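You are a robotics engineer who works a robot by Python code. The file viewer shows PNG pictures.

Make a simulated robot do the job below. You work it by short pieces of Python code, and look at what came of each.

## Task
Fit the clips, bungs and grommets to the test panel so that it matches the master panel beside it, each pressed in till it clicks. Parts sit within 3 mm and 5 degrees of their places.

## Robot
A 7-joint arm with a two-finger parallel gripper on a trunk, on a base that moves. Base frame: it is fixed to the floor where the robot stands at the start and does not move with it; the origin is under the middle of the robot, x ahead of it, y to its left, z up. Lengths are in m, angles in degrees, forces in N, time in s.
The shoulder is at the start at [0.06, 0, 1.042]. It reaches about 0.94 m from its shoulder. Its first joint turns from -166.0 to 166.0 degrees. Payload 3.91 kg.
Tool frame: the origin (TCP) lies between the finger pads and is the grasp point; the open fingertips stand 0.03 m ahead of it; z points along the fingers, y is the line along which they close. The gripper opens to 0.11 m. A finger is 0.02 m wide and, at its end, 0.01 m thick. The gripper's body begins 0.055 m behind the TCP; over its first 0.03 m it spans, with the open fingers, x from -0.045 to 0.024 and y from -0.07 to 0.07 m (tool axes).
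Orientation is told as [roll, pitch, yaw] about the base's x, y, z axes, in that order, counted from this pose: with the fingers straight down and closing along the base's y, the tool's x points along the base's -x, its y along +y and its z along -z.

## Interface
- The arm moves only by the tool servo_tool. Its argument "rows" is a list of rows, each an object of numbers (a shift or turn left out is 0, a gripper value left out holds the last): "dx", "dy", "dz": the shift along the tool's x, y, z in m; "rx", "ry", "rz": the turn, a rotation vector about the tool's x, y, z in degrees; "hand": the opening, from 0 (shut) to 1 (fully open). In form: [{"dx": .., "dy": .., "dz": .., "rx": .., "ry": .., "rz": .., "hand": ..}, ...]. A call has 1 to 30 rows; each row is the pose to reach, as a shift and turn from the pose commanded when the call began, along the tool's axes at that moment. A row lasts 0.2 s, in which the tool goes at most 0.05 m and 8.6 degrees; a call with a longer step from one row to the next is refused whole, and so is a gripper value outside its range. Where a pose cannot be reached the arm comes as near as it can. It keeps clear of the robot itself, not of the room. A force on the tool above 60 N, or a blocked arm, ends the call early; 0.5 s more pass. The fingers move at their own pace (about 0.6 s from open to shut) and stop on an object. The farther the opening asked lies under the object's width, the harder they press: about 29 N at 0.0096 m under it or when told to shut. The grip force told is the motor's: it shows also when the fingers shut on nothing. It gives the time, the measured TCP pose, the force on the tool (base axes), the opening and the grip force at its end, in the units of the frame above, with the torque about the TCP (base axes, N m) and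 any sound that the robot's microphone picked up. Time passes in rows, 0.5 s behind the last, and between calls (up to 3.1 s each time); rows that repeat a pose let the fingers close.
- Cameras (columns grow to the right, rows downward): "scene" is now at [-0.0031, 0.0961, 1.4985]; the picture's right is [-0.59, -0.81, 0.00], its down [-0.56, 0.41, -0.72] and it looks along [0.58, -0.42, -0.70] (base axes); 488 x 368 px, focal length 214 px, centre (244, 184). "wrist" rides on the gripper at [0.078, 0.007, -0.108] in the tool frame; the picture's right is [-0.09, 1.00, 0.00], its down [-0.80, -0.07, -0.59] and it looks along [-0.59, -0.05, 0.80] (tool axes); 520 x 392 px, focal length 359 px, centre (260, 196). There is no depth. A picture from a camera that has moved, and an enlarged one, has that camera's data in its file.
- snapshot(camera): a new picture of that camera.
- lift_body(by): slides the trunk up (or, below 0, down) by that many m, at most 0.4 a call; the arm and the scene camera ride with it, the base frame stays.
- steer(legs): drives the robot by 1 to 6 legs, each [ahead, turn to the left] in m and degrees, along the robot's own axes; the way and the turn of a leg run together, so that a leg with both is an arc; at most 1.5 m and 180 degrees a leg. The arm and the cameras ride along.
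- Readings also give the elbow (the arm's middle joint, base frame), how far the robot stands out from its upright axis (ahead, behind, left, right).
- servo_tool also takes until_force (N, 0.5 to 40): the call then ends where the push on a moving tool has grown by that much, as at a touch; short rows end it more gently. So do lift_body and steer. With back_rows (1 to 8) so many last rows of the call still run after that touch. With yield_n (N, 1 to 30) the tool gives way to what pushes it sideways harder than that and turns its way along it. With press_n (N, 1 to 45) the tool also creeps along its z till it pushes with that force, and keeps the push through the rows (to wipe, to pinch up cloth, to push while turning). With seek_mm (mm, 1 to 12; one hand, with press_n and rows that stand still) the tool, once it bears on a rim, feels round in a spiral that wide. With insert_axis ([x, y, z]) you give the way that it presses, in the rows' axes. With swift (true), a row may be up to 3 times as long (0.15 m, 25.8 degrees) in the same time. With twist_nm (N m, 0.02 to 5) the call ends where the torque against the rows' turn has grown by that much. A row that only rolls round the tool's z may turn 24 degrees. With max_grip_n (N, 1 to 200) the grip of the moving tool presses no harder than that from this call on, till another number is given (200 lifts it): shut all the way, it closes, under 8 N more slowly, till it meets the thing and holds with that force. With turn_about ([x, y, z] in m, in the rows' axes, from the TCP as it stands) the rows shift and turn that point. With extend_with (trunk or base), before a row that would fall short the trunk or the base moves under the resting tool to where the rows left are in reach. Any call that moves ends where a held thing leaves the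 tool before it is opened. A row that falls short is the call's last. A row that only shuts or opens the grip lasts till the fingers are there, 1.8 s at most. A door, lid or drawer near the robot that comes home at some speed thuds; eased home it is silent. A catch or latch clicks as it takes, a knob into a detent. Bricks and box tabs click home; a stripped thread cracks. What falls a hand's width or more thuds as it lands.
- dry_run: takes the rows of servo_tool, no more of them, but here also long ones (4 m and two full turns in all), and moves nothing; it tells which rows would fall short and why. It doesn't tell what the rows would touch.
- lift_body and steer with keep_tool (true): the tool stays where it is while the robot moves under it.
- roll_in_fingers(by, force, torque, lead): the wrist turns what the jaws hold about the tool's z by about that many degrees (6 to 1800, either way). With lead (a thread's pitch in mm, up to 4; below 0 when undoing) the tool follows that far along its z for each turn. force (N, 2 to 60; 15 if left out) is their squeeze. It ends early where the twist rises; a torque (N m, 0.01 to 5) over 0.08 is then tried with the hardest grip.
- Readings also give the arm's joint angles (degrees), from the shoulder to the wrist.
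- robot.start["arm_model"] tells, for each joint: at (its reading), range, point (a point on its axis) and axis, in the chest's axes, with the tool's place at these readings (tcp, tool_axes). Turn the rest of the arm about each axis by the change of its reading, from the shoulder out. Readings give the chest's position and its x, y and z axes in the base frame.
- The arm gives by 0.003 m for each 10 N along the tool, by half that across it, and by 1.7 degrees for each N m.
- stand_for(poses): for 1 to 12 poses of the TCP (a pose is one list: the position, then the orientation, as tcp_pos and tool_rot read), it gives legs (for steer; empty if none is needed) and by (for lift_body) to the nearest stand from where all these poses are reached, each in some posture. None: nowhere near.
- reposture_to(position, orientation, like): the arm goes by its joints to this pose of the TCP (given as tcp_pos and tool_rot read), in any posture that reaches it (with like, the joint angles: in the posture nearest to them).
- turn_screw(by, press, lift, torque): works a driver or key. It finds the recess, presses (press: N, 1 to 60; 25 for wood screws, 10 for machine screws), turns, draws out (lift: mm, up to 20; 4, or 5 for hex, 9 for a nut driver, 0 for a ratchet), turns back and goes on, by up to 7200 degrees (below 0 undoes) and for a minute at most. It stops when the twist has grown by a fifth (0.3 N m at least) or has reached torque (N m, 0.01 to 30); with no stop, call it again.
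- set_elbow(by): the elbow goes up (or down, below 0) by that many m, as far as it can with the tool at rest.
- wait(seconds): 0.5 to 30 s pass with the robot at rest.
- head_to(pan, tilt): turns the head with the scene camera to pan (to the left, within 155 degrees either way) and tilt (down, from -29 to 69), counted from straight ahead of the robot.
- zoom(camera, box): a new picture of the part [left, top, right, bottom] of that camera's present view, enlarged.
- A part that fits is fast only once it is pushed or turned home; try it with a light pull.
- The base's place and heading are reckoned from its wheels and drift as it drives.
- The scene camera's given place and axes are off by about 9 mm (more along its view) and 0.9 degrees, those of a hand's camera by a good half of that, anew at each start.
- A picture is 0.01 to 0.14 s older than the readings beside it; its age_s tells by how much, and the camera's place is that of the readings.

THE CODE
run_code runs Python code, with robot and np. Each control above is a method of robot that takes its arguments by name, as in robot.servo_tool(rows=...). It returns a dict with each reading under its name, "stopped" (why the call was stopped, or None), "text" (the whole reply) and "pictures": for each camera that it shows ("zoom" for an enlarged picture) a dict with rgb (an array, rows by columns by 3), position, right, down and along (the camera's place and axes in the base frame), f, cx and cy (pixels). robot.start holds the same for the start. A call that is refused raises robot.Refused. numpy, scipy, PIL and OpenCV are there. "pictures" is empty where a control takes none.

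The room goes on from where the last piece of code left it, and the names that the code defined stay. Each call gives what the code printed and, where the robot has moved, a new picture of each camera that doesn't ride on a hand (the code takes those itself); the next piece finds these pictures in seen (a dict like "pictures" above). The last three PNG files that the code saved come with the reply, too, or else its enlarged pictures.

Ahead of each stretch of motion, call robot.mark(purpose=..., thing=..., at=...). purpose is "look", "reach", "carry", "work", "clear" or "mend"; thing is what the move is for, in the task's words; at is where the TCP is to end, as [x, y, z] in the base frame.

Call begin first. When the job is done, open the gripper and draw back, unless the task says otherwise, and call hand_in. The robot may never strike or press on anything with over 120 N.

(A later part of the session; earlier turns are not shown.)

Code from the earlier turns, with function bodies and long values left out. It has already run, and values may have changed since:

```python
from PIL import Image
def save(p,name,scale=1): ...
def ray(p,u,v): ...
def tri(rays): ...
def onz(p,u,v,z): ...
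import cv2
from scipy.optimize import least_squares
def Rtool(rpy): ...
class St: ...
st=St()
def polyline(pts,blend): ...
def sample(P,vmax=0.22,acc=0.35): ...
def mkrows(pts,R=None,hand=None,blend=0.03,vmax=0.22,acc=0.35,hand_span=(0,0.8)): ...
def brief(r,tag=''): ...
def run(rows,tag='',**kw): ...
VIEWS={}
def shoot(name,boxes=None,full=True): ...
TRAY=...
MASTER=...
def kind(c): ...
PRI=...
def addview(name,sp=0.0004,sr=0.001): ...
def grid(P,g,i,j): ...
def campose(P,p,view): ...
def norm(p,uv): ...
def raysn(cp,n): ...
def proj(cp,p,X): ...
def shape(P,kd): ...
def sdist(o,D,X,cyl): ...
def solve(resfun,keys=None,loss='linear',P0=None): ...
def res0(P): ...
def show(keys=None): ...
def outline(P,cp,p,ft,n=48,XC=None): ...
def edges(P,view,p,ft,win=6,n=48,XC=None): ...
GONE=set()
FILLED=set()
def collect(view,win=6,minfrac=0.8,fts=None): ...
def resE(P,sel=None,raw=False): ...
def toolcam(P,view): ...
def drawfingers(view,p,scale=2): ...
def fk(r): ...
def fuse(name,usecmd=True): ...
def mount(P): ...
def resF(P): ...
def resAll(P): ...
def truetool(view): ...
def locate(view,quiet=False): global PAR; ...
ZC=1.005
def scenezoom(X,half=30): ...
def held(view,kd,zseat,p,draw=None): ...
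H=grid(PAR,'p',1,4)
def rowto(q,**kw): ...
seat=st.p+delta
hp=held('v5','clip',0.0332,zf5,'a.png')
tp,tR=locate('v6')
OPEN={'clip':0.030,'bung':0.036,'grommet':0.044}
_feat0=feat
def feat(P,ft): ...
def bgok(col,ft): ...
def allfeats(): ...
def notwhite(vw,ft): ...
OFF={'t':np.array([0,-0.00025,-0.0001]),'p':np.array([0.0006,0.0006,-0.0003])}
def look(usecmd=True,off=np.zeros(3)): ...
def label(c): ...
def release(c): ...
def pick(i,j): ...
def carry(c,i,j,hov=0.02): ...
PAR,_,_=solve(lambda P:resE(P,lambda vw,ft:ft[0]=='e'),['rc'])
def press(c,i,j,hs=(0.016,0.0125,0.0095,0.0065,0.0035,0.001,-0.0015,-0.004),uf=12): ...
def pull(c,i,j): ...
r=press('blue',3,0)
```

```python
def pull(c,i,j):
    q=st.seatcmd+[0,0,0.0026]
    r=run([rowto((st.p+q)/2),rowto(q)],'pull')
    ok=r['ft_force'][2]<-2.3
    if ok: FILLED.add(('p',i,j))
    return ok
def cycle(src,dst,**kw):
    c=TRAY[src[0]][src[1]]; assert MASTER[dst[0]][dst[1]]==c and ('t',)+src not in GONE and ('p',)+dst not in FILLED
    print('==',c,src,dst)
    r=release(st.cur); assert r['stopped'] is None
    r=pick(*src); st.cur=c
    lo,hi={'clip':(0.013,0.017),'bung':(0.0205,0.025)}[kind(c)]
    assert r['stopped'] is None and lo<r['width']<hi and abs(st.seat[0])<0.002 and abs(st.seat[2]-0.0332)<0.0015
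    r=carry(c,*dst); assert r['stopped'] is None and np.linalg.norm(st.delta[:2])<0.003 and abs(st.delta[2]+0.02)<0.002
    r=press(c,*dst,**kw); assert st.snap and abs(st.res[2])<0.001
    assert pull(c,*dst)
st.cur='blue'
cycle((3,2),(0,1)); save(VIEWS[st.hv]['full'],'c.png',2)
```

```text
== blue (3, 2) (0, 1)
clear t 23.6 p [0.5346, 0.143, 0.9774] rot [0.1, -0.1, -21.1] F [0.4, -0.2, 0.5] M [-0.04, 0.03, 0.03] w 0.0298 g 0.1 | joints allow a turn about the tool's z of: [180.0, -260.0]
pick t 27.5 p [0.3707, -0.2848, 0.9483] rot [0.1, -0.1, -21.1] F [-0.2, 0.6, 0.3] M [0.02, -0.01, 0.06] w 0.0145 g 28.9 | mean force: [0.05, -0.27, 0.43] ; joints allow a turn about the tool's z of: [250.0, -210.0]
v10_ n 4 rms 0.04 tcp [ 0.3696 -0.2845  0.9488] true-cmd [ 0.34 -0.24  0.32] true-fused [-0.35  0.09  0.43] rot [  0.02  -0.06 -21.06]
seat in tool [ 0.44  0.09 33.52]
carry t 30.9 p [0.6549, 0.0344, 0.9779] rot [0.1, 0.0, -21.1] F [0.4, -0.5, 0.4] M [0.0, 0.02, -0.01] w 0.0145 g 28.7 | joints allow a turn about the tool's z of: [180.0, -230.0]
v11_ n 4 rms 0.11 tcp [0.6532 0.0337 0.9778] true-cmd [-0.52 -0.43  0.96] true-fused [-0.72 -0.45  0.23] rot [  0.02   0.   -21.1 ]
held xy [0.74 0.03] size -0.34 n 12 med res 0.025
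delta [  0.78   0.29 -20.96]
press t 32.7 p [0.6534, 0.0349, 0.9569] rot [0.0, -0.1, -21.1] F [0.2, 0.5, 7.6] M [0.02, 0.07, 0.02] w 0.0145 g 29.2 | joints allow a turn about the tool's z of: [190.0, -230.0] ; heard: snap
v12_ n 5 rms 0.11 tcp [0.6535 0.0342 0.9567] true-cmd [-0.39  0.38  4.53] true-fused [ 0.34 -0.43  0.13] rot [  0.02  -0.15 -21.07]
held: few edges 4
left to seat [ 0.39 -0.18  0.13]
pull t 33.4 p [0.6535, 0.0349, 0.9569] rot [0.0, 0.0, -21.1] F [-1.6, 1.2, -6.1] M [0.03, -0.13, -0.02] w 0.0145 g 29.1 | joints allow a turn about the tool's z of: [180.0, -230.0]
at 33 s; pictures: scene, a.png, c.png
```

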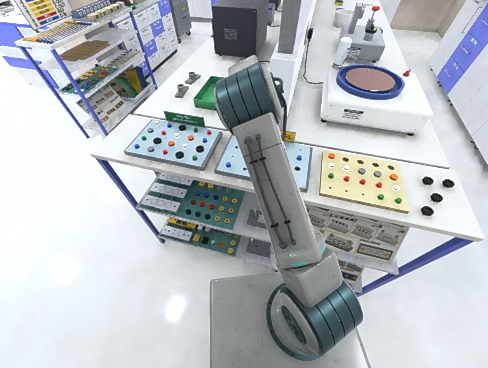

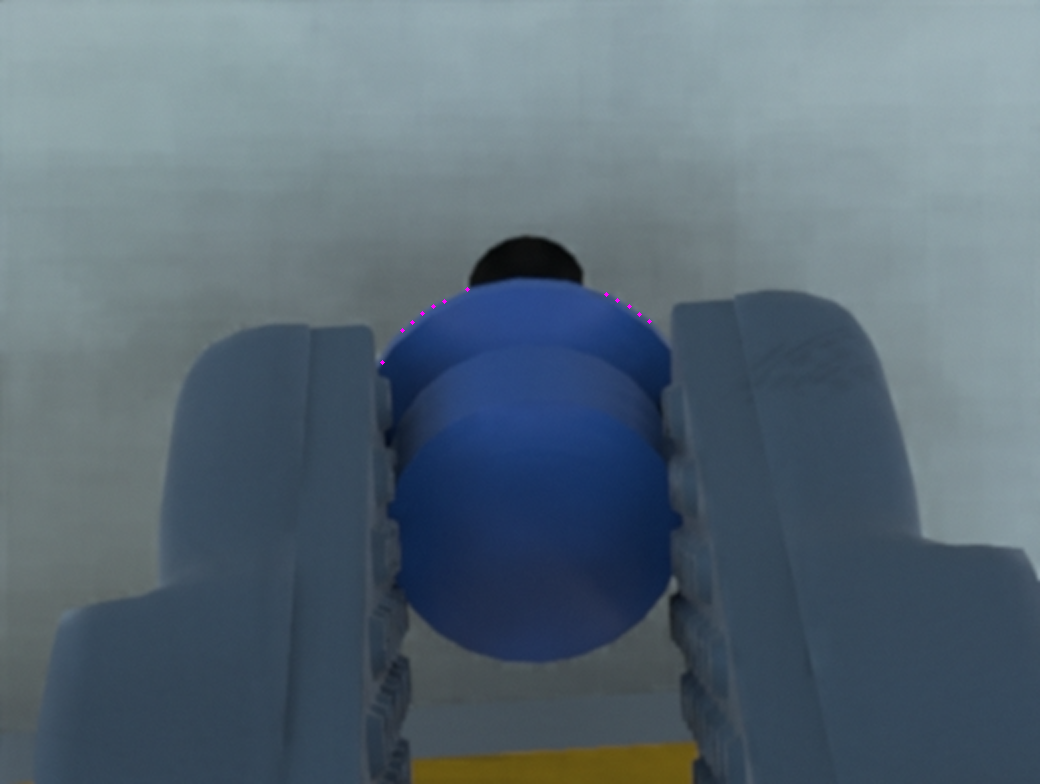

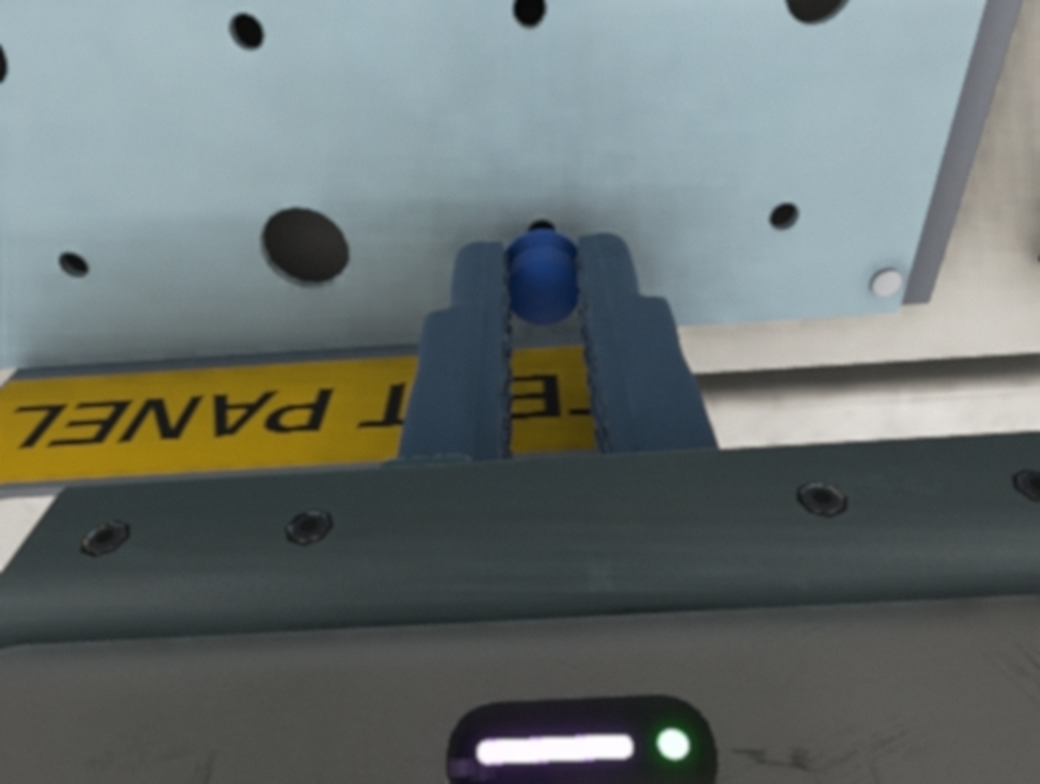

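```python
def bgok(col,ft):
    R_,G_,B_=col
    if ft[0] in 'te': return R_>110 and G_>100 and R_-B_>25 and R_-G_<40
    if ft[0]=='h': return R_>78 and G_>78 and B_-R_>-12 and B_/R_<1.33
    if ft[0] in 'pf': return B_>95 and B_-R_>0 and R_>85 and B_/R_<1.4
    return min(col)>90 and max(col)-min(col)<30
def held(view,kd,zseat,p,draw=None):
    tp,tR=truetool(view); cp=campose(PAR,VIEWS[view]['pics'][0],view)
    xy=np.array([st.seat[0],0.]); cyl=shape(PAR,kd)
    for win in (12,5):
        e=edges(PAR,view,p,('h',),win,96,XC=(tp+tR@[xy[0],xy[1],zseat],cyl))
        if len(e)<10: print('held: few edges',len(e)); return np.array([st.seat[0],0,zseat])
        o,D=raysn(cp,norm(p,e))
        s=least_squares(lambda x:np.r_[sdist(o,D,tp+tR@[x[0]*1e-3,x[1]*1e-3,zseat],cyl)*1e3-x[2],[x[2]-0.06]*4],np.r_[xy*1e3,0],loss='soft_l1',f_scale=0.05); xy=s.x[:2]*1e-3
    print('held xy',(xy*1e3).round(2),'size %.2f'%s.x[2],'n',len(e),'med res %.3f'%np.median(np.abs(s.fun)))
    if draw:
        im=cv2.resize(p['rgb'],None,fx=1,fy=1,interpolation=cv2.INTER_CUBIC)
        for q in e: cv2.circle(im,(int(q[0]),int(q[1])),1,(255,0,255),-1)
        Image.fromarray(im).save(draw)
    return np.r_[xy,zseat]
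OFF['p']=np.array([0.0003,0.0003,0.0003]); OFF['t']=np.array([0.0001,-0.0002,0.0001])
cycle((2,0),(0,3)); cycle((3,3),(2,0)); cycle((3,4),(3,4)); save(VIEWS[st.hv]['full'],'c.png',2); print(st.last['joint angles'],st.last['elbow'])
```

```text
== green (2, 0) (0, 3)
clear t 35.0 p [0.6547, 0.0329, 0.9773] rot [0.0, 0.0, -21.1] F [-0.4, -0.3, 0.0] M [-0.01, -0.02, -0.03] w 0.0295 g 0.1 | joints allow a turn about the tool's z of: [180.0, -230.0]
pick t 38.3 p [0.454, -0.2059, 0.9483] rot [0.0, -0.1, -21.1] F [-0.7, -0.1, 0.0] M [0.02, 0.02, 0.0] w 0.0146 g 29.1 | mean force: [-0.19, -0.05, -0.01] ; joints allow a turn about the tool's z of: [240.0, -220.0]
v13_ n 4 rms 0.04 tcp [ 0.4532 -0.2057  0.9483] true-cmd [-0.17 -0.33 -0.23] true-fused [-0.61 -0.04 -0.24] rot [ -0.01  -0.03 -21.06]
seat in tool [-0.02  0.38 32.97]
carry t 40.8 p [0.6111, -0.0784, 0.9763] rot [0.0, -0.1, -21.1] F [0.2, 1.0, 0.4] M [0.03, 0.03, -0.03] w 0.0146 g 28.6 | joints allow a turn about the tool's z of: [200.0, -230.0]
v14_ n 4 rms 0.13 tcp [ 0.6096 -0.0778  0.9764] true-cmd [-0.4  -0.34  0.14] true-fused [-0.56  0.11 -0.45] rot [  0.03  -0.06 -21.11]
held xy [-0.1   0.03] size 0.07 n 17 med res 0.008
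delta [  0.28   0.33 -20.14]
press t 42.7 p [0.6109, -0.0769, 0.956] rot [0.0, -0.2, -21.1] F [-0.9, 0.5, 9.4] M [0.0, 0.08, 0.04] w 0.0146 g 28.6 | joints allow a turn about the tool's z of: [200.0, -230.0] ; heard: snap
v15_ n 4 rms 0.11 tcp [ 0.6099 -0.0775  0.9562] true-cmd [-0.05  0.01  4.32] true-fused [-1.19 -0.22  0.26] rot [ -0.06  -0.09 -21.1 ]
held xy [-0.09  0.01] size 0.06 n 15 med res 0.017
left to seat [-0.05  0.01  0.12]
pull t 43.4 p [0.611, -0.0769, 0.956] rot [0.0, -0.1, -21.1] F [0.1, 0.3, -6.9] M [-0.02, -0.09, -0.02] w 0.0146 g 28.8 | joints allow a turn about the tool's z of: [200.0, -230.0]
== green (3, 3) (2, 0)
clear t 45.0 p [0.6095, -0.0778, 0.9774] rot [0.0, -0.1, -21.1] F [0.0, 0.6, 0.1] M [0.02, 0.02, 0.02] w 0.029 g 0.1 | joints allow a turn about the tool's z of: [200.0, -230.0]
pick t 48.5 p [0.35, -0.3327, 0.9492] rot [0.0, 0.0, -21.0] F [-0.2, 0.3, 0.2] M [0.0, -0.01, 0.0] w 0.0147 g 28.6 | mean force: [0.16, 0.05, -0.07] ; joints allow a turn about the tool's z of: [260.0, -200.0]
v16_ n 3 rms 0.04 tcp [ 0.3501 -0.3322  0.949 ] true-cmd [-0.44  0.58  0.44] true-fused [-0.3   0.4   0.41] rot [  0.06   0.06 -21.02]
seat in tool [-0.65 -0.42 33.63]
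carry t 52.2 p [0.5814, 0.1265, 0.9763] rot [0.0, 0.0, -21.1] F [-0.4, 0.1, -1.2] M [0.02, 0.01, 0.01] w 0.0147 g 28.8 | joints allow a turn about the tool's z of: [180.0, -250.0]
v17_ n 7 rms 0.09 tcp [0.5815 0.1262 0.9771] true-cmd [ 0.37 -0.21  0.16] true-fused [ 0.13 -0.09  1.11] rot [ -0.06   0.   -21.06]
held xy [-0.63  0.01] size 0.06 n 42 med res 0.015
delta [ -0.35   0.23 -20.16]
press t 54.1 p [0.582, 0.1264, 0.9572] rot [0.1, -0.1, -21.1] F [1.7, 2.6, 9.6] M [-0.04, 0.04, -0.02] w 0.0147 g 29.1 | joints allow a turn about the tool's z of: [180.0, -250.0] ; heard: snap
v18_ n 7 rms 0.09 tcp [0.581  0.1264 0.957 ] true-cmd [ 0.58 -0.    4.49] true-fused [-0.56  0.32  0.15] rot [  0.14  -0.13 -21.05]
held xy [-0.61  0.01] size 0.07 n 35 med res 0.020
left to seat [-0.01  0.01 -0.02]
pull t 54.7 p [0.582, 0.1264, 0.9572] rot [0.0, -0.1, -21.0] F [1.6, 1.0, -4.7] M [0.08, -0.15, 0.03] w 0.0147 g 28.9 | joints allow a turn about the tool's z of: [180.0, -250.0]
== green (3, 4) (3, 4)
clear t 56.4 p [0.5808, 0.1264, 0.9775] rot [0.0, -0.1, -21.0] F [0.2, 0.4, -0.2] M [-0.02, 0.04, -0.01] w 0.0296 g 0.0 | joints allow a turn about the tool's z of: [180.0, -250.0]
pick t 60.7 p [0.3311, -0.3825, 0.9492] rot [0.1, -0.1, -21.0] F [-0.3, -0.4, -0.2] M [0.02, 0.0, -0.01] w 0.0146 g 29.4 | mean force: [0.35, -0.02, -0.1] ; joints allow a turn about the tool's z of: [260.0, -190.0]
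v19_ n 2 rms 0.03 tcp [ 0.3314 -0.3813  0.9485] true-cmd [-0.41 -0.15  0.03] true-fused [-0.25  0.06 -0.21] rot [  0.14  -0.05 -21.02]
seat in tool [-0.3   0.21 33.23]
carry t 63.5 p [0.4491, -0.0787, 0.9771] rot [0.4, 0.0, -21.1] F [0.7, -0.6, -0.5] M [-0.01, -0.03, 0.0] w 0.0146 g 29.5 | joints allow a turn about the tool's z of: [220.0, -180.0]
v20_ n 7 rms 0.06 tcp [ 0.4482 -0.079   0.9768] true-cmd [-0.13  0.21  0.21] true-fused [-0.39 -0.46  0.15] rot [  0.19   0.03 -21.07]
held xy [-0.48 -0.01] size 0.08 n 43 med res 0.020
delta [ -0.06  -0.24 -20.21]
press t 65.5 p [0.449, -0.0799, 0.9565] rot [0.2, -0.2, -20.9] F [-0.2, 2.1, 11.8] M [0.01, 0.09, -0.05] w 0.0146 g 28.5 | joints allow a turn about the tool's z of: [220.0, -240.0] ; heard: snap
v21_ n 5 rms 0.05 tcp [ 0.4482 -0.0793  0.9562] true-cmd [0.27 0.47 4.2 ] true-fused [-0.88  0.05 -0.03] rot [  0.22  -0.11 -21.01]
held xy [-0.45 -0.02] size 0.10 n 40 med res 0.022
left to seat [-0.18  0.06  0.31]
pull t 66.1 p [0.4491, -0.0799, 0.9565] rot [0.2, -0.1, -20.9] F [-0.1, 1.3, -5.8] M [0.05, -0.01, 0.0] w 0.0146 g 29.7 | joints allow a turn about the tool's z of: [220.0, -190.0]
[-18.9, 18.0, -35.0, 123.3, 15.5, 42.8, -5.3] [0.2057, 0.0264, 1.3932]
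at 66 s; pictures: scene, a.png, b.png, c.png
```

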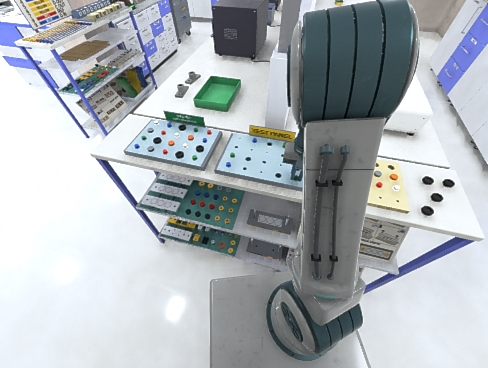

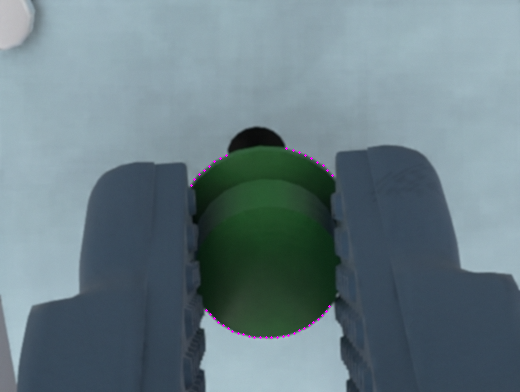

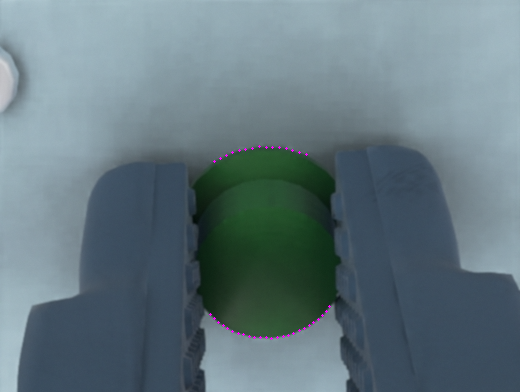

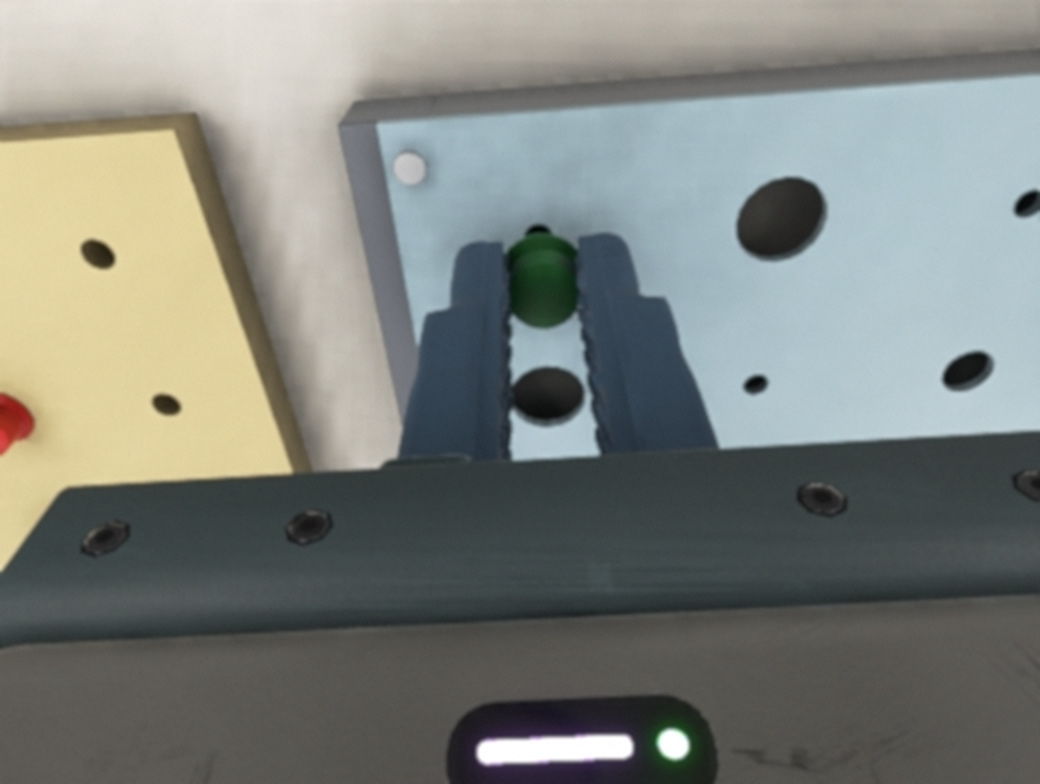

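```python
OFF['t']=np.array([-0.0002,-0.0002,0.0002])
cycle((2,1),(0,4),uf=15); cycle((2,2),(1,1),uf=15); cycle((2,3),(3,2),uf=15); save(VIEWS[st.hv]['full'],'c.png',2); print(st.last['joint angles'],st.last['elbow'])
```

```text
== red (2, 1) (0, 4)
clear t 67.7 p [0.4479, -0.0806, 0.9779] rot [0.2, -0.2, -20.9] F [-0.4, 0.6, 0.1] M [0.02, -0.05, 0.02] w 0.0296 g 0.1 | joints allow a turn about the tool's z of: [220.0, -180.0]
pick t 70.2 p [0.4359, -0.2538, 0.9483] rot [0.2, -0.1, -20.9] F [-0.5, 0.2, -0.4] M [0.0, 0.03, -0.01] w 0.0145 g 28.8 | mean force: [-0.11, -0.04, 0.05] ; joints allow a turn about the tool's z of: [240.0, -210.0]
v22_ n 5 rms 0.04 tcp [ 0.4349 -0.2536  0.9482] true-cmd [ 0.29  0.29 -0.36] true-fused [-0.19  0.14 -0.13] rot [  0.21  -0.04 -20.99]
seat in tool [ 0.19 -0.5  32.83]
carry t 72.4 p [0.5895, -0.1343, 0.9748] rot [0.2, -0.1, -20.9] F [0.5, 0.3, -0.2] M [-0.02, 0.0, -0.02] w 0.0145 g 29.2 | joints allow a turn about the tool's z of: [210.0, -220.0]
v23_ n 2 rms 0.06 tcp [ 0.5888 -0.1337  0.9757] true-cmd [ 0.28 -0.25 -0.41] true-fused [-0.29  0.18  0.46] rot [  0.17  -0.05 -21.  ]
held xy [-0.08 -0.01] size 0.06 n 42 med res 0.017
delta [ -0.59   0.28 -19.59]
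press t 74.4 p [0.5883, -0.1342, 0.9574] rot [0.2, -0.3, -20.9] F [1.1, 0.1, 7.3] M [-0.03, -0.07, 0.0] w 0.0145 g 29.7 | joints allow a turn about the tool's z of: [210.0, -220.0] ; heard: snap
v24_ n 2 rms 0.07 tcp [ 0.5882 -0.1334  0.9559] true-cmd [0.5  0.11 3.68] true-fused [-0.37 -0.24 -0.25] rot [  0.17  -0.25 -21.  ]
held xy [-0.06 -0.01] size 0.08 n 42 med res 0.020
left to seat [-0.03 -0.02  0.21]
pull t 75.0 p [0.5883, -0.1342, 0.9574] rot [0.1, -0.2, -20.9] F [3.9, 1.4, -6.6] M [-0.03, -0.18, 0.02] w 0.0145 g 28.9 | joints allow a turn about the tool's z of: [210.0, -220.0]
== red (2, 2) (1, 1)
clear t 77.2 p [0.588, -0.1337, 0.9766] rot [0.1, -0.2, -20.9] F [-0.3, 0.0, 0.0] M [-0.03, -0.03, -0.02] w 0.0295 g 0.1 | joints allow a turn about the tool's z of: [210.0, -220.0]
pick t 80.0 p [0.4161, -0.3025, 0.9487] rot [0.2, -0.2, -20.9] F [-0.5, -0.4, -0.1] M [-0.02, 0.0, 0.01] w 0.0149 g 29.0 | mean force: [0.01, 0.19, 0.28] ; joints allow a turn about the tool's z of: [250.0, -210.0]
v25_ n 5 rms 0.04 tcp [ 0.4154 -0.3024  0.9491] true-cmd [-0.46 -0.12  0.61] true-fused [-0.6  -0.05  0.39] rot [  0.2   -0.12 -20.95]
seat in tool [-0.31  0.16 33.81]
carry t 83.3 p [0.6059, 0.0531, 0.978] rot [-0.1, 0.0, -20.9] F [-0.5, 0.8, -0.2] M [-0.02, 0.0, 0.02] w 0.0149 g 29.7 | joints allow a turn about the tool's z of: [190.0, -240.0]
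v26_ n 8 rms 0.09 tcp [0.6052 0.0525 0.9774] true-cmd [-1.14  0.08  0.29] true-fused [-0.77 -0.33  0.33] rot [ -0.02  -0.01 -21.06]
held xy [-0.48  0.  ] size 0.05 n 44 med res 0.018
delta [  0.98  -0.01 -20.29]
press t 85.1 p [0.6061, 0.0513, 0.9578] rot [0.1, -0.1, -21.1] F [-1.2, 0.7, 10.8] M [0.03, 0.12, 0.0] w 0.0149 g 29.6 | joints allow a turn about the tool's z of: [190.0, -240.0] ; heard: snap
v27_ n 7 rms 0.11 tcp [0.6062 0.0524 0.9571] true-cmd [-0.9   0.35  4.59] true-fused [ 0.26 -0.04  0.34] rot [  0.08  -0.08 -21.07]
held xy [-0.47 -0.01] size 0.06 n 40 med res 0.016
left to seat [-0.   -0.01 -0.01]
pull t 85.7 p [0.6063, 0.0513, 0.9578] rot [0.0, 0.3, -21.0] F [-2.1, 1.2, -4.9] M [0.1, -0.06, 0.02] w 0.0149 g 28.6 | joints allow a turn about the tool's z of: [190.0, -240.0]
== red (2, 3) (3, 2)
clear t 87.4 p [0.6095, 0.0509, 0.9779] rot [-0.1, 0.0, -21.1] F [0.5, -0.9, -1.1] M [0.02, -0.01, 0.03] w 0.0295 g 0.0 | joints allow a turn about the tool's z of: [190.0, -240.0]
pick t 91.3 p [0.3973, -0.3513, 0.9488] rot [-0.1, 0.1, -21.1] F [-0.4, 0.3, 0.9] M [0.01, 0.02, 0.02] w 0.0147 g 29.3 | mean force: [-0.25, -0.54, 0.25] ; joints allow a turn about the tool's z of: [250.0, -200.0]
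v28_ n 4 rms 0.04 tcp [ 0.3974 -0.3509  0.9488] true-cmd [ 0.24 -0.09  0.23] true-fused [0.53 0.23 0.01] rot [ -0.01   0.08 -21.04]
seat in tool [ 0.21 -0.   33.44]
carry t 94.5 p [0.4928, 0.0324, 0.9754] rot [-0.1, 0.1, -21.1] F [0.0, 0.5, 0.6] M [0.01, -0.01, -0.04] w 0.0147 g 29.1 | joints allow a turn about the tool's z of: [200.0, -250.0]
v29_ n 8 rms 0.07 tcp [0.4922 0.0328 0.9764] true-cmd [ 0.11  0.39 -0.31] true-fused [-0.5   0.06  0.12] rot [  0.02   0.1  -21.03]
held xy [0.26 0.  ] size 0.05 n 44 med res 0.022
delta [ -0.01  -0.44 -19.69]
press t 96.4 p [0.493, 0.0317, 0.9568] rot [0.2, 0.1, -21.0] F [-0.6, 3.1, 11.6] M [0.06, 0.06, -0.01] w 0.0147 g 29.4 | joints allow a turn about the tool's z of: [200.0, -250.0] ; heard: snap
v30_ n 6 rms 0.07 tcp [0.4922 0.0323 0.9567] true-cmd [0.46 0.62 3.91] true-fused [-0.33 -0.05  0.  ] rot [  0.16   0.07 -21.02]
held xy [ 0.27 -0.  ] size 0.06 n 42 med res 0.022
left to seat [-0.09  0.01  0.07]
pull t 97.0 p [0.493, 0.0317, 0.9568] rot [0.1, 0.1, -21.0] F [0.6, 2.2, -7.4] M [0.02, -0.14, 0.02] w 0.0147 g 28.7 | joints allow a turn about the tool's z of: [200.0, -250.0]
[-26.9, 21.4, -27.1, 116.3, 13.7, 45.4, 12.7] [0.2199, 0.0635, 1.383]
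at 97 s; pictures: scene, a.png, b.png, c.png
```

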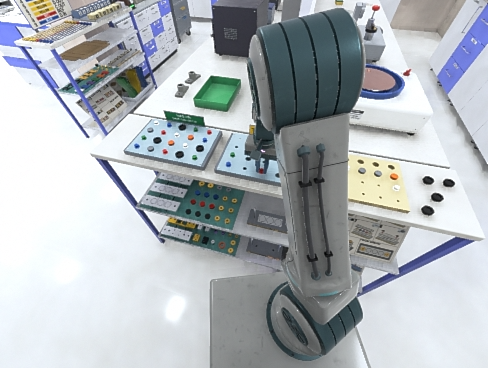

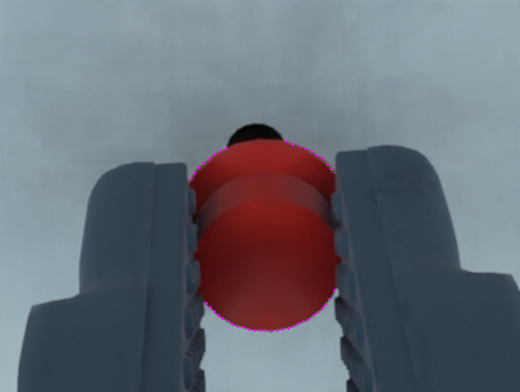

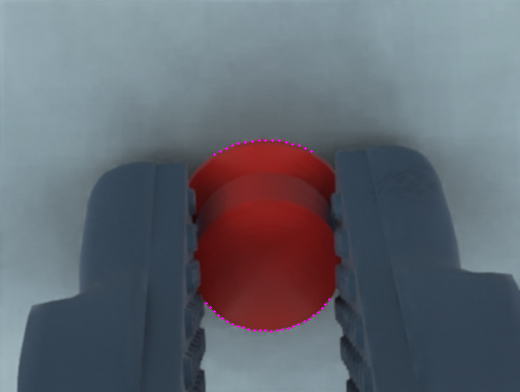

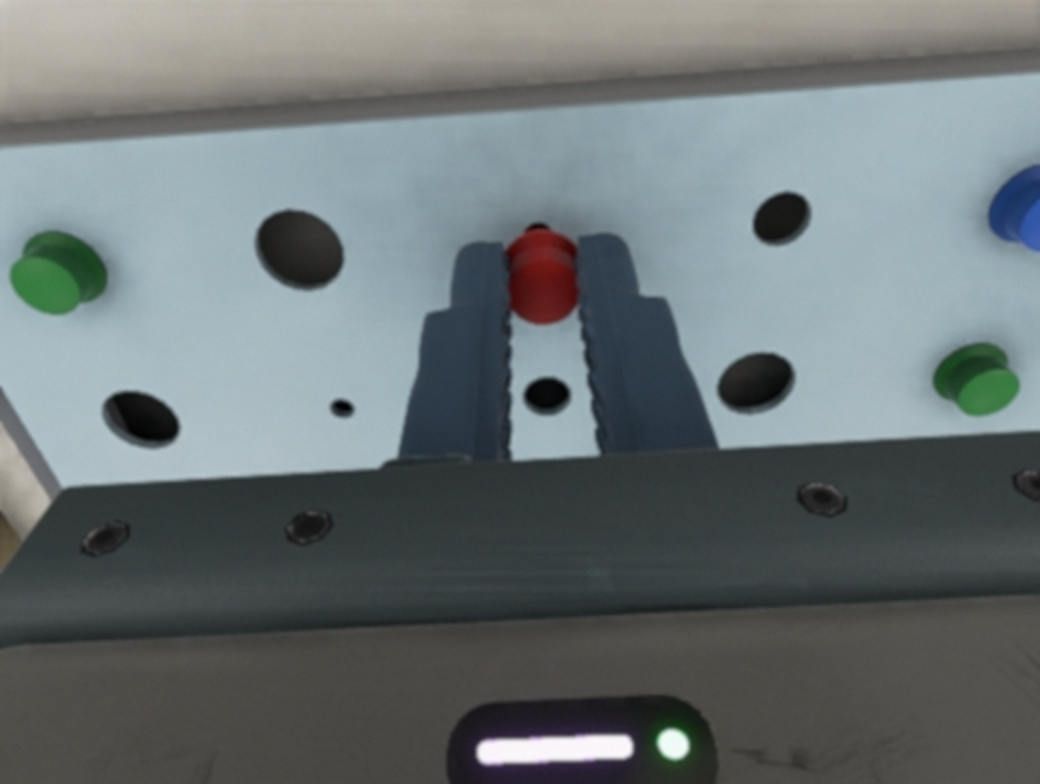

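```python
_held=held
def held(view,kd,zseat,p,draw=None):
    h=_held(view,kd,zseat,p,draw)
    if st.cur=='white' and (abs(h[0]-st.seat[0])>0.0006 or abs(h[1])>0.0003):
        assert abs(h[0]-st.seat[0])<0.002
        print('using the grasp estimate'); h=np.array([st.seat[0],0,zseat])
    return h
cycle((1,0),(0,0),uf=15); cycle((1,1),(1,2),uf=15); cycle((2,4),(2,3),uf=15); save(VIEWS[st.hv]['full'],'c.png',2); print(st.last['joint angles'],st.last['elbow'])
```

```text
== white (1, 0) (0, 0)
clear t 98.7 p [0.4924, 0.0319, 0.977] rot [0.1, 0.1, -21.0] F [-0.6, 0.0, 0.6] M [-0.01, -0.02, -0.02] w 0.0295 g 0.1 | joints allow a turn about the tool's z of: [200.0, -250.0]
pick t 101.6 p [0.5016, -0.224, 0.9468] rot [0.1, 0.2, -21.0] F [-1.0, -0.4, -0.3] M [0.02, 0.0, 0.0] w 0.0146 g 28.8 | mean force: [0.05, -0.12, -0.24] ; joints allow a turn about the tool's z of: [230.0, -220.0]
v31_ n 4 rms 0.08 tcp [ 0.5006 -0.2236  0.9482] true-cmd [ 0.63 -0.14 -0.34] true-fused [-0.38  0.28 -0.25] rot [  0.1    0.12 -20.96]
seat in tool [ 0.57 -0.15 32.86]
carry t 104.7 p [0.6754, 0.0896, 0.9756] rot [0.1, 0.2, -21.0] F [0.3, -0.8, -0.3] M [-0.03, 0.0, -0.02] w 0.0146 g 29.2 | joints allow a turn about the tool's z of: [170.0, -230.0]
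v32_ n 3 rms 0.07 tcp [0.6748 0.0885 0.9764] true-cmd [-0.62 -1.49  0.22] true-fused [-0.23 -0.76 -0.07] rot [  0.07   0.19 -21.01]
held xy [ 0.86 -0.02] size 0.08 n 44 med res 0.026
delta [  0.98   1.33 -20.23]
press t 106.5 p [0.6771, 0.0899, 0.9565] rot [0.1, 0.1, -21.0] F [-0.8, -1.2, 6.1] M [0.01, 0.08, 0.03] w 0.0146 g 28.9 | joints allow a turn about the tool's z of: [170.0, -230.0] ; heard: snap
v33_ n 4 rms 0.11 tcp [0.6758 0.0898 0.9561] true-cmd [-0.3  -1.16  4.46] true-fused [-1.03 -0.63 -0.17] rot [  0.04   0.12 -21.03]
held xy [ 0.64 -0.01] size -0.06 n 28 med res 0.030
left to seat [-0.05 -0.    0.07]
pull t 107.1 p [0.6771, 0.0899, 0.9565] rot [0.0, 0.2, -21.1] F [-0.7, -1.1, -6.4] M [-0.02, -0.06, 0.03] w 0.0146 g 29.2 | joints allow a turn about the tool's z of: [170.0, -230.0]
== white (1, 1) (1, 2)
clear t 108.8 p [0.6775, 0.0897, 0.9773] rot [0.0, 0.1, -21.1] F [-0.5, 0.0, 0.7] M [0.01, 0.02, 0.01] w 0.0294 g 0.0 | joints allow a turn about the tool's z of: [170.0, -220.0]
pick t 112.5 p [0.4817, -0.2733, 0.9485] rot [0.1, 0.2, -21.1] F [0.4, 0.2, 0.5] M [0.01, 0.0, 0.0] w 0.0147 g 28.8 | mean force: [0.07, 0.16, -0.2] ; joints allow a turn about the tool's z of: [230.0, -210.0]
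v34_ n 6 rms 0.07 tcp [ 0.4817 -0.2723  0.9488] true-cmd [ 0.51 -0.39  0.24] true-fused [-0.27  0.18  0.35] rot [  0.08   0.14 -20.99]
seat in tool [ 0.54  0.13 33.44]
carry t 115.3 p [0.5848, -0.0037, 0.9767] rot [0.1, 0.2, -21.1] F [0.5, -0.2, 1.0] M [-0.02, -0.01, 0.03] w 0.0147 g 29.1 | joints allow a turn about the tool's z of: [200.0, -240.0]
v35_ n 8 rms 0.07 tcp [ 0.5853 -0.0042  0.9771] true-cmd [-0.27 -0.42  0.34] true-fused [-0.16 -0.58 -0.03] rot [  0.09   0.21 -21.03]
held xy [0.34 0.01] size 0.05 n 41 med res 0.025
delta [  0.18   0.39 -20.34]
press t 117.1 p [0.585, -0.0034, 0.9573] rot [0.1, 0.1, -21.1] F [-0.2, 0.1, 8.7] M [0.01, 0.08, -0.04] w 0.0147 g 29.5 | joints allow a turn about the tool's z of: [200.0, -240.0] ; heard: snap
v36_ n 4 rms 0.11 tcp [ 0.5855 -0.0038  0.9567] true-cmd [ 0.06 -0.11  4.59] true-fused [ 0.08 -0.13 -0.46] rot [  0.1    0.12 -21.02]
held xy [ 0.18 -0.02] size -0.06 n 32 med res 0.038
left to seat [-0.08 -0.    0.06]
pull t 117.9 p [0.585, -0.0034, 0.9573] rot [0.1, 0.2, -21.1] F [-0.3, -0.6, -8.3] M [0.04, -0.02, 0.01] w 0.0147 g 29.4 | joints allow a turn about the tool's z of: [200.0, -240.0]
== white (2, 4) (2, 3)
clear t 119.5 p [0.5846, -0.0028, 0.9779] rot [0.1, 0.2, -21.1] F [0.1, 0.0, -0.3] M [-0.01, -0.01, 0.01] w 0.0297 g 0.0 | joints allow a turn about the tool's z of: [200.0, -240.0]
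pick t 123.4 p [0.3791, -0.3991, 0.9486] rot [0.1, 0.2, -21.1] F [0.0, -0.2, 0.4] M [0.02, 0.02, -0.03] w 0.0148 g 28.7 | mean force: [-0.08, 0.01, 0.06] ; joints allow a turn about the tool's z of: [250.0, -190.0]
v37_ n 4 rms 0.03 tcp [ 0.3784 -0.3983  0.9486] true-cmd [-0.01  0.94  0.11] true-fused [-0.05  0.69  0.08] rot [  0.12   0.22 -20.97]
seat in tool [-0.47 -0.95 33.31]
carry t 126.7 p [0.5174, -0.0423, 0.9781] rot [0.1, 0.2, -21.1] F [0.7, 1.1, 0.8] M [-0.01, -0.01, 0.01] w 0.0148 g 29.2 | joints allow a turn about the tool's z of: [210.0, -240.0]
v38_ n 6 rms 0.08 tcp [ 0.5167 -0.0419  0.9778] true-cmd [ 0.3  -0.6   1.18] true-fused [0.28 0.11 0.02] rot [  0.11   0.18 -21.01]
held xy [-0.57  0.02] size 0.07 n 41 med res 0.030
delta [ -0.32   0.52 -21.17]
press t 128.7 p [0.5173, -0.042, 0.9564] rot [0.1, -0.1, -20.9] F [0.9, -1.0, 12.8] M [-0.01, 0.06, 0.0] w 0.0148 g 29.5 | joints allow a turn about the tool's z of: [210.0, -240.0] ; heard: snap
v39_ n 5 rms 0.10 tcp [ 0.5164 -0.0413  0.9564] true-cmd [ 0.59 -0.27  5.25] true-fused [-0.65 -0.19  0.14] rot [  0.14  -0.11 -21.03]
held xy [-0.68 -0.05] size -0.01 n 40 med res 0.055
left to seat [-0.16  0.02  0.22]
pull t 129.3 p [0.5174, -0.042, 0.9564] rot [0.1, 0.0, -20.9] F [0.4, -0.6, -2.1] M [-0.01, -0.08, -0.04] w 0.0148 g 29.3 | joints allow a turn about the tool's z of: [210.0, -240.0]
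Traceback (most recent call last):
  File "code25", line 9, in <module>
    cycle((1,0),(0,0),uf=15); cycle((1,1),(1,2),uf=15); cycle((2,4),(2,3),uf=15); save(VIEWS[st.hv]['full'],'c.png',2); print(st.last['joint angles'],st.last['elbow'])
                                                        ~~~~~^^^^^^^^^^^^^^^^^^^
  File "code22", line 17, in cycle
    assert pull(c,*dst)
           ~~~~^^^^^^^^
AssertionError
at 129 s; pictures: scene, a.png, b.png
```

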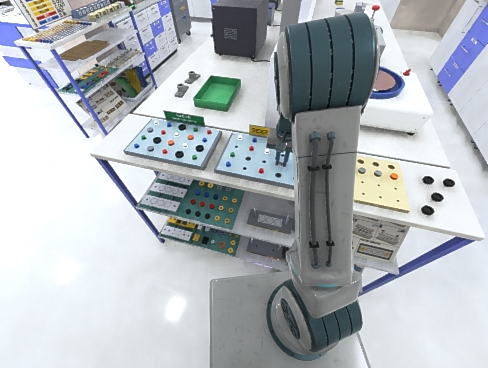

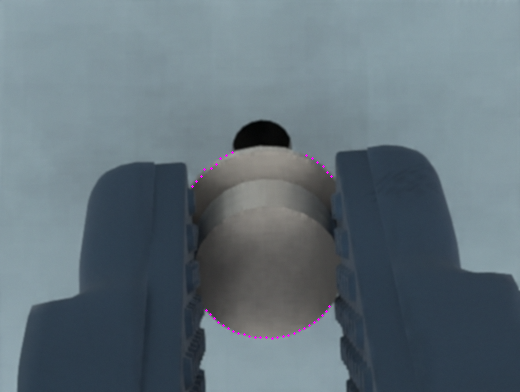

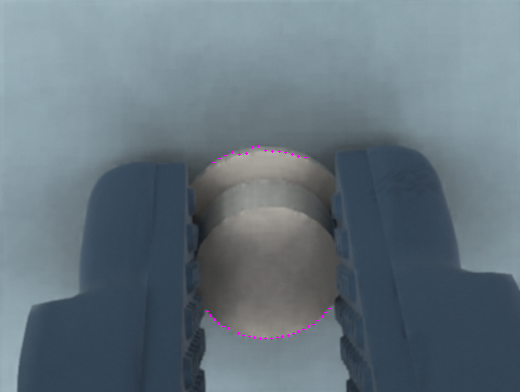

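```python
r=run([dict(dz=-0.0013)],'pull')
assert r['ft_force'][2]<-3
FILLED.add(('p',2,3))
def pull(c,i,j):
    q=st.seatcmd.copy(); q[2]=0.5*(st.seatcmd[2]+grid(PAR,'p',i,j)[2]+st.hp[2]-OFF['p'][2])+0.0026
    r=run([rowto((st.p+q)/2),rowto(q)],'pull')
    ok=r['ft_force'][2]<-2.3
    if ok: FILLED.add(('p',i,j))
    return ok
print(r['joint angles'],r['elbow'])
release('white'); r=pick(0,0); st.cur='orange'; save(VIEWS[st.gv]['zf'],'b.png',1)
assert r['stopped'] is None and 0.0205<r['width']<0.025
carry('orange',1,3); save(scenezoom(grid(PAR,'p',1,3)+[0,0,0.02]),'c.png',2)
```

```text
pull t 129.7 p [0.5174, -0.042, 0.9564] rot [0.1, 0.0, -20.9] F [3.4, -1.2, -7.8] M [0.02, -0.1, 0.0] w 0.0148 g 29.1 | joints allow a turn about the tool's z of: [210.0, -240.0]
[-13.9, 23.9, -23.4, 111.5, 12.9, 47.0, 4.4] [0.242, 0.0288, 1.375]
clear t 131.4 p [0.5158, -0.042, 0.977] rot [0.1, 0.0, -21.1] F [0.3, 0.7, -0.1] M [-0.03, -0.03, 0.01] w 0.0296 g 0.0 | joints allow a turn about the tool's z of: [210.0, -240.0]
pick t 134.1 p [0.5473, -0.2425, 0.9502] rot [0.2, 0.1, -20.9] F [-0.3, 0.0, -0.5] M [0.01, 0.01, -0.01] w 0.0228 g 29.0 | mean force: [-0.24, 0.08, -0.06] ; joints allow a turn about the tool's z of: [220.0, -210.0]
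v40_ n 4 rms 0.11 tcp [ 0.5466 -0.2411  0.9493] true-cmd [0.06 0.37 0.75] true-fused [-0.42  0.65  0.08] rot [  0.21   0.09 -20.92]
seat in tool [-0.13 -0.49 33.95]
carry t 136.3 p [0.5628, -0.0588, 0.9776] rot [0.2, 0.1, -21.0] F [1.1, 0.3, -0.3] M [0.01, -0.02, -0.01] w 0.0228 g 29.1 | joints allow a turn about the tool's z of: [210.0, -230.0]
v41_ n 6 rms 0.07 tcp [ 0.5628 -0.0592  0.9782] true-cmd [-0.52  0.25  0.91] true-fused [-0.2  -0.06  0.43] rot [  0.19   0.06 -20.98]
held xy [-0.25 -0.01] size 0.09 n 56 med res 0.031
delta [  0.4   -0.31 -20.91]
at 136 s; pictures: scene, b.png, a.png, c.png
```

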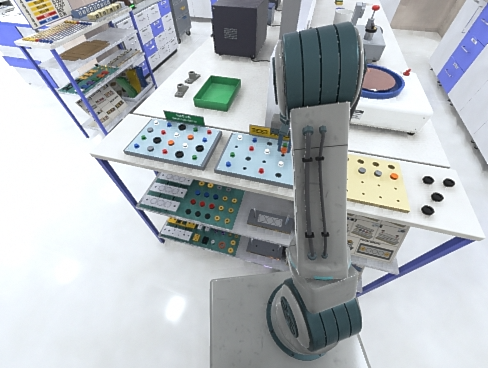

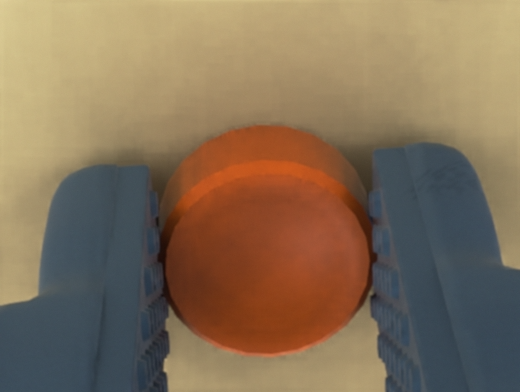

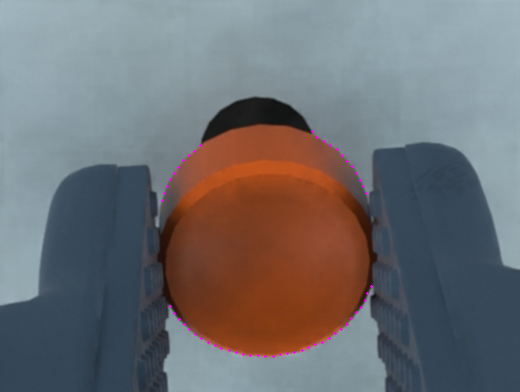

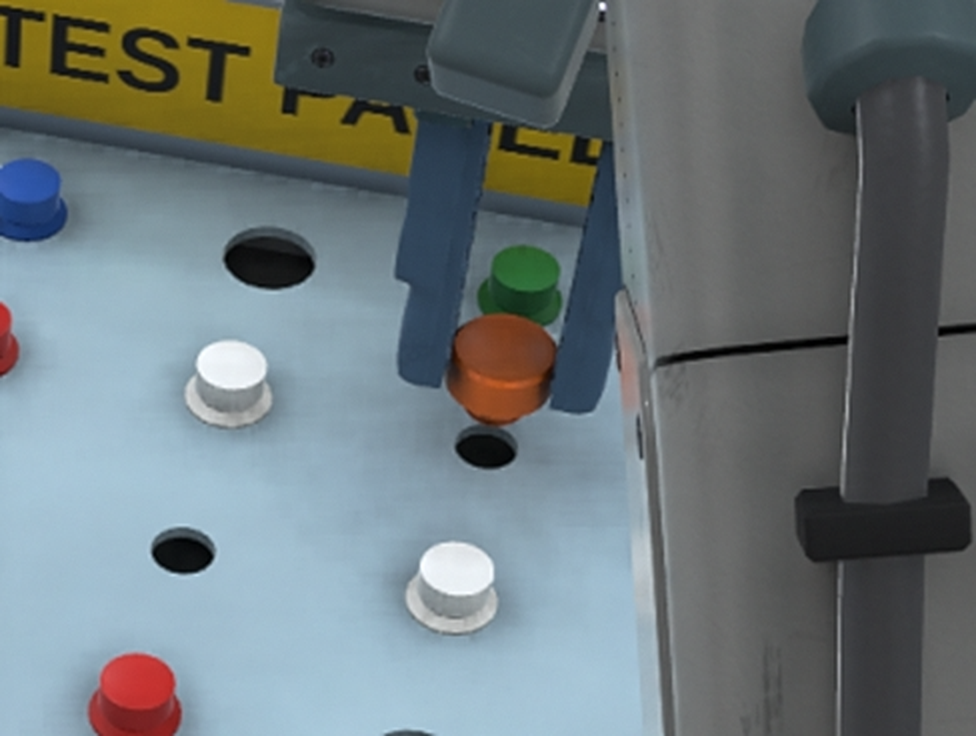

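```python
HB=(0.016,0.0125,0.0095,0.0065,0.0035,0.001,-0.0015,-0.004,-0.006)
r=press('orange',1,3,hs=HB,uf=22)
if st.snap: print(pull('orange',1,3))
```

```text
press t 138.4 p [0.5624, -0.0593, 0.9564] rot [0.2, -0.1, -21.0] F [0.1, 1.2, 13.3] M [0.09, 0.04, 0.0] w 0.0228 g 28.7 | joints allow a turn about the tool's z of: [210.0, -230.0] ; heard: snap
v42_ n 2 rms 0.08 tcp [ 0.5632 -0.0598  0.9574] true-cmd [-0.2   0.3   7.32] true-fused [-0.37 -0.25  0.4 ] rot [  0.26  -0.13 -20.95]
held xy [-0.25 -0.01] size 0.11 n 53 med res 0.027
left to seat [-0.14  0.25 -0.11]
pull t 138.9 p [0.5625, -0.0594, 0.9565] rot [0.2, 0.1, -21.0] F [0.5, 1.3, -6.5] M [0.1, -0.05, -0.02] w 0.0228 g 28.9 | joints allow a turn about the tool's z of: [210.0, -230.0]
True
at 139 s; pictures: scene, b.png
```

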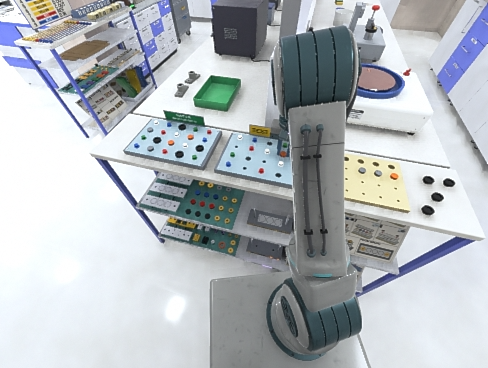

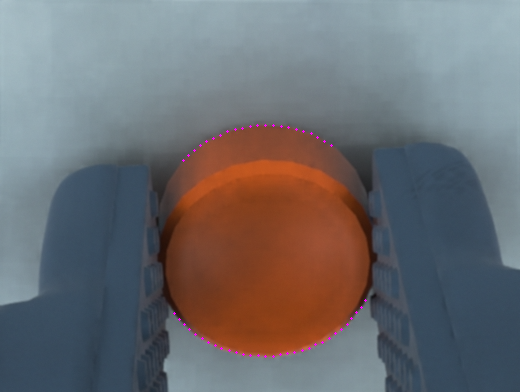

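```python
OFF['t']=np.array([-0.0001,0.0001,0.0008]); OFF['p']=np.array([0.0001,0.0002,0.001]); PAR['rb']=0.0079
cycle((1,2),(1,0),hs=HB,uf=22); cycle((1,3),(3,1),hs=HB,uf=22); cycle((1,4),(2,2),hs=HB,uf=22); save(VIEWS[st.gv]['full'],'c.png',2); print(st.last['joint angles'],st.last['elbow'])
```

```text
== grey (1, 2) (1, 0)
clear t 140.6 p [0.5644, -0.0596, 0.9776] rot [0.2, 0.1, -21.0] F [0.0, 0.3, -0.4] M [-0.03, 0.01, 0.01] w 0.0356 g 0.1 | joints allow a turn about the tool's z of: [210.0, -230.0]
pick t 143.6 p [0.4629, -0.3205, 0.9491] rot [-0.2, 0.0, -20.9] F [-0.4, 0.8, 1.3] M [0.04, 0.0, 0.03] w 0.0226 g 28.6 | mean force: [-0.05, -0.02, 0.37] ; joints allow a turn about the tool's z of: [240.0, -200.0]
v43_ n 9 rms 0.08 tcp [ 0.4626 -0.3203  0.9492] true-cmd [0.11 0.02 0.68] true-fused [0.04 0.11 0.08] rot [ -0.17  -0.08 -20.93]
seat in tool [ 0.14  0.04 33.88]
carry t 147.0 p [0.6289, 0.109, 0.9766] rot [0.1, 0.0, -21.0] F [0.4, -0.3, 0.0] M [-0.01, -0.01, 0.02] w 0.0226 g 28.8 | joints allow a turn about the tool's z of: [180.0, -240.0]
v44_ n 4 rms 0.08 tcp [0.628  0.1078 0.9768] true-cmd [-0.45 -0.37 -0.38] true-fused [-0.7  -0.76 -0.07] rot [  0.14   0.04 -20.97]
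held xy [ 0.13 -0.  ] size 0.09 n 54 med res 0.032
delta [  0.43   0.29 -19.62]
press t 149.3 p [0.6292, 0.1067, 0.9575] rot [0.2, -0.2, -20.9] F [-1.0, 0.2, 13.0] M [-0.01, 0.04, 0.03] w 0.0226 g 29.3 | joints allow a turn about the tool's z of: [180.0, -240.0] ; heard: snap
v45_ n 3 rms 0.08 tcp [0.6283 0.1079 0.9571] true-cmd [-0.43 -0.32  6.55] true-fused [-0.54  0.02  0.3 ] rot [  0.24  -0.14 -20.94]
held xy [ 0.15 -0.01] size 0.09 n 48 med res 0.046
left to seat [-0.04  0.14  0.07]
pull t 149.8 p [0.6294, 0.1068, 0.9574] rot [0.1, 0.0, -21.0] F [-0.5, -0.8, -3.5] M [0.0, -0.04, 0.03] w 0.0226 g 29.2 | joints allow a turn about the tool's z of: [180.0, -240.0]
== grey (1, 3) (3, 1)
clear t 151.0 p [0.6297, 0.1089, 0.9774] rot [0.1, 0.0, -21.0] F [0.9, -0.1, 0.3] M [-0.01, -0.01, -0.01] w 0.0365 g 0.0 | joints allow a turn about the tool's z of: [180.0, -240.0]
pick t 155.1 p [0.4451, -0.3682, 0.9477] rot [0.1, 0.1, -20.9] F [-0.1, -0.9, 0.9] M [-0.02, 0.02, -0.01] w 0.0227 g 29.2 | mean force: [0.13, -0.34, 0.13] ; joints allow a turn about the tool's z of: [240.0, -190.0]
v46_ n 7 rms 0.07 tcp [ 0.4443 -0.3689  0.9481] true-cmd [ 0.56 -0.14 -0.44] true-fused [-0.62 -0.56  0.14] rot [  0.12   0.01 -20.92]
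seat in tool [ 0.57 -0.14 32.76]
carry t 158.8 p [0.5126, 0.0872, 0.9758] rot [0.1, 0.1, -20.9] F [0.2, -0.6, -0.2] M [0.02, -0.01, 0.03] w 0.0227 g 28.6 | joints allow a turn about the tool's z of: [190.0, -260.0]
v47_ n 6 rms 0.07 tcp [0.5122 0.0876 0.9758] true-cmd [-1.78 -0.53 -0.29] true-fused [-0.67 -0.22 -0.05] rot [  0.12   0.08 -20.95]
held xy [ 0.49 -0.  ] size 0.09 n 57 med res 0.031
delta [  1.73   0.47 -19.71]
press t 160.8 p [0.5152, 0.0872, 0.957] rot [0.1, 0.2, -20.9] F [-3.8, -0.9, 13.4] M [-0.01, 0.12, 0.0] w 0.0227 g 28.6 | joints allow a turn about the tool's z of: [190.0, -260.0] ; heard: snap
v48_ n 5 rms 0.06 tcp [0.5143 0.088  0.9568] true-cmd [-1.3  -0.4   7.42] true-fused [-0.44  0.23  0.22] rot [  0.11   0.15 -20.94]
held xy [0.58 0.01] size 0.09 n 41 med res 0.071
left to seat [-0.35  0.06 -0.71]
pull t 161.4 p [0.5153, 0.0873, 0.957] rot [0.0, 0.2, -20.9] F [-2.9, -0.3, -5.1] M [-0.03, 0.01, 0.0] w 0.0227 g 28.7 | joints allow a turn about the tool's z of: [190.0, -260.0]
== orange (1, 4) (2, 2)
clear t 163.0 p [0.5146, 0.0882, 0.9771] rot [0.1, 0.1, -20.9] F [-1.3, -0.6, 0.3] M [-0.02, -0.03, 0.02] w 0.0369 g 0.0 | joints allow a turn about the tool's z of: [190.0, -260.0]
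pick t 167.1 p [0.4264, -0.4177, 0.9496] rot [0.1, 0.2, -20.9] F [-0.4, 0.1, -0.1] M [-0.01, -0.01, 0.03] w 0.0226 g 29.3 | mean force: [0.15, -0.04, -0.2] ; joints allow a turn about the tool's z of: [240.0, -190.0]
v49_ n 5 rms 0.07 tcp [ 0.4252 -0.4174  0.9491] true-cmd [ 0.26 -0.19  0.63] true-fused [-0.37  0.38 -0.09] rot [  0.1    0.15 -20.91]
seat in tool [ 0.23  0.03 33.83]
carry t 170.6 p [0.5401, 0.0142, 0.9767] rot [0.1, 0.2, -20.9] F [0.3, 0.2, 0.7] M [0.03, -0.03, 0.03] w 0.0226 g 29.3 | joints allow a turn about the tool's z of: [200.0, -250.0]
v50_ n 7 rms 0.08 tcp [0.539  0.014  0.9775] true-cmd [ 0.29 -0.35  0.31] true-fused [-0.38  0.12 -0.01] rot [  0.15   0.16 -20.91]
held xy [-0.15 -0.01] size 0.15 n 49 med res 0.021
delta [ -0.59   0.37 -20.31]
press t 172.7 p [0.5382, 0.0151, 0.9567] rot [0.3, -0.2, -20.8] F [3.0, 2.2, 14.8] M [0.05, 0.02, 0.01] w 0.0226 g 28.8 | joints allow a turn about the tool's z of: [200.0, -250.0] ; heard: snap
v51_ n 4 rms 0.08 tcp [0.5384 0.0143 0.9565] true-cmd [ 0.41 -0.27  6.65] true-fused [ 0.18  0.04 -0.14] rot [  0.29  -0.25 -20.91]
held xy [-0.13 -0.01] size 0.17 n 49 med res 0.024
left to seat [-0.27  0.13  0.66]
pull t 173.3 p [0.5384, 0.0152, 0.9567] rot [0.1, 0.1, -20.9] F [2.2, -0.5, -6.5] M [0.05, -0.14, 0.03] w 0.0226 g 28.7 | joints allow a turn about the tool's z of: [200.0, -250.0]
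[-16.1, 25.7, -18.1, 107.3, 10.6, 48.5, 13.5] [0.2541, 0.0451, 1.3651]
at 173 s; pictures: scene, a.png, b.png, c.png
```

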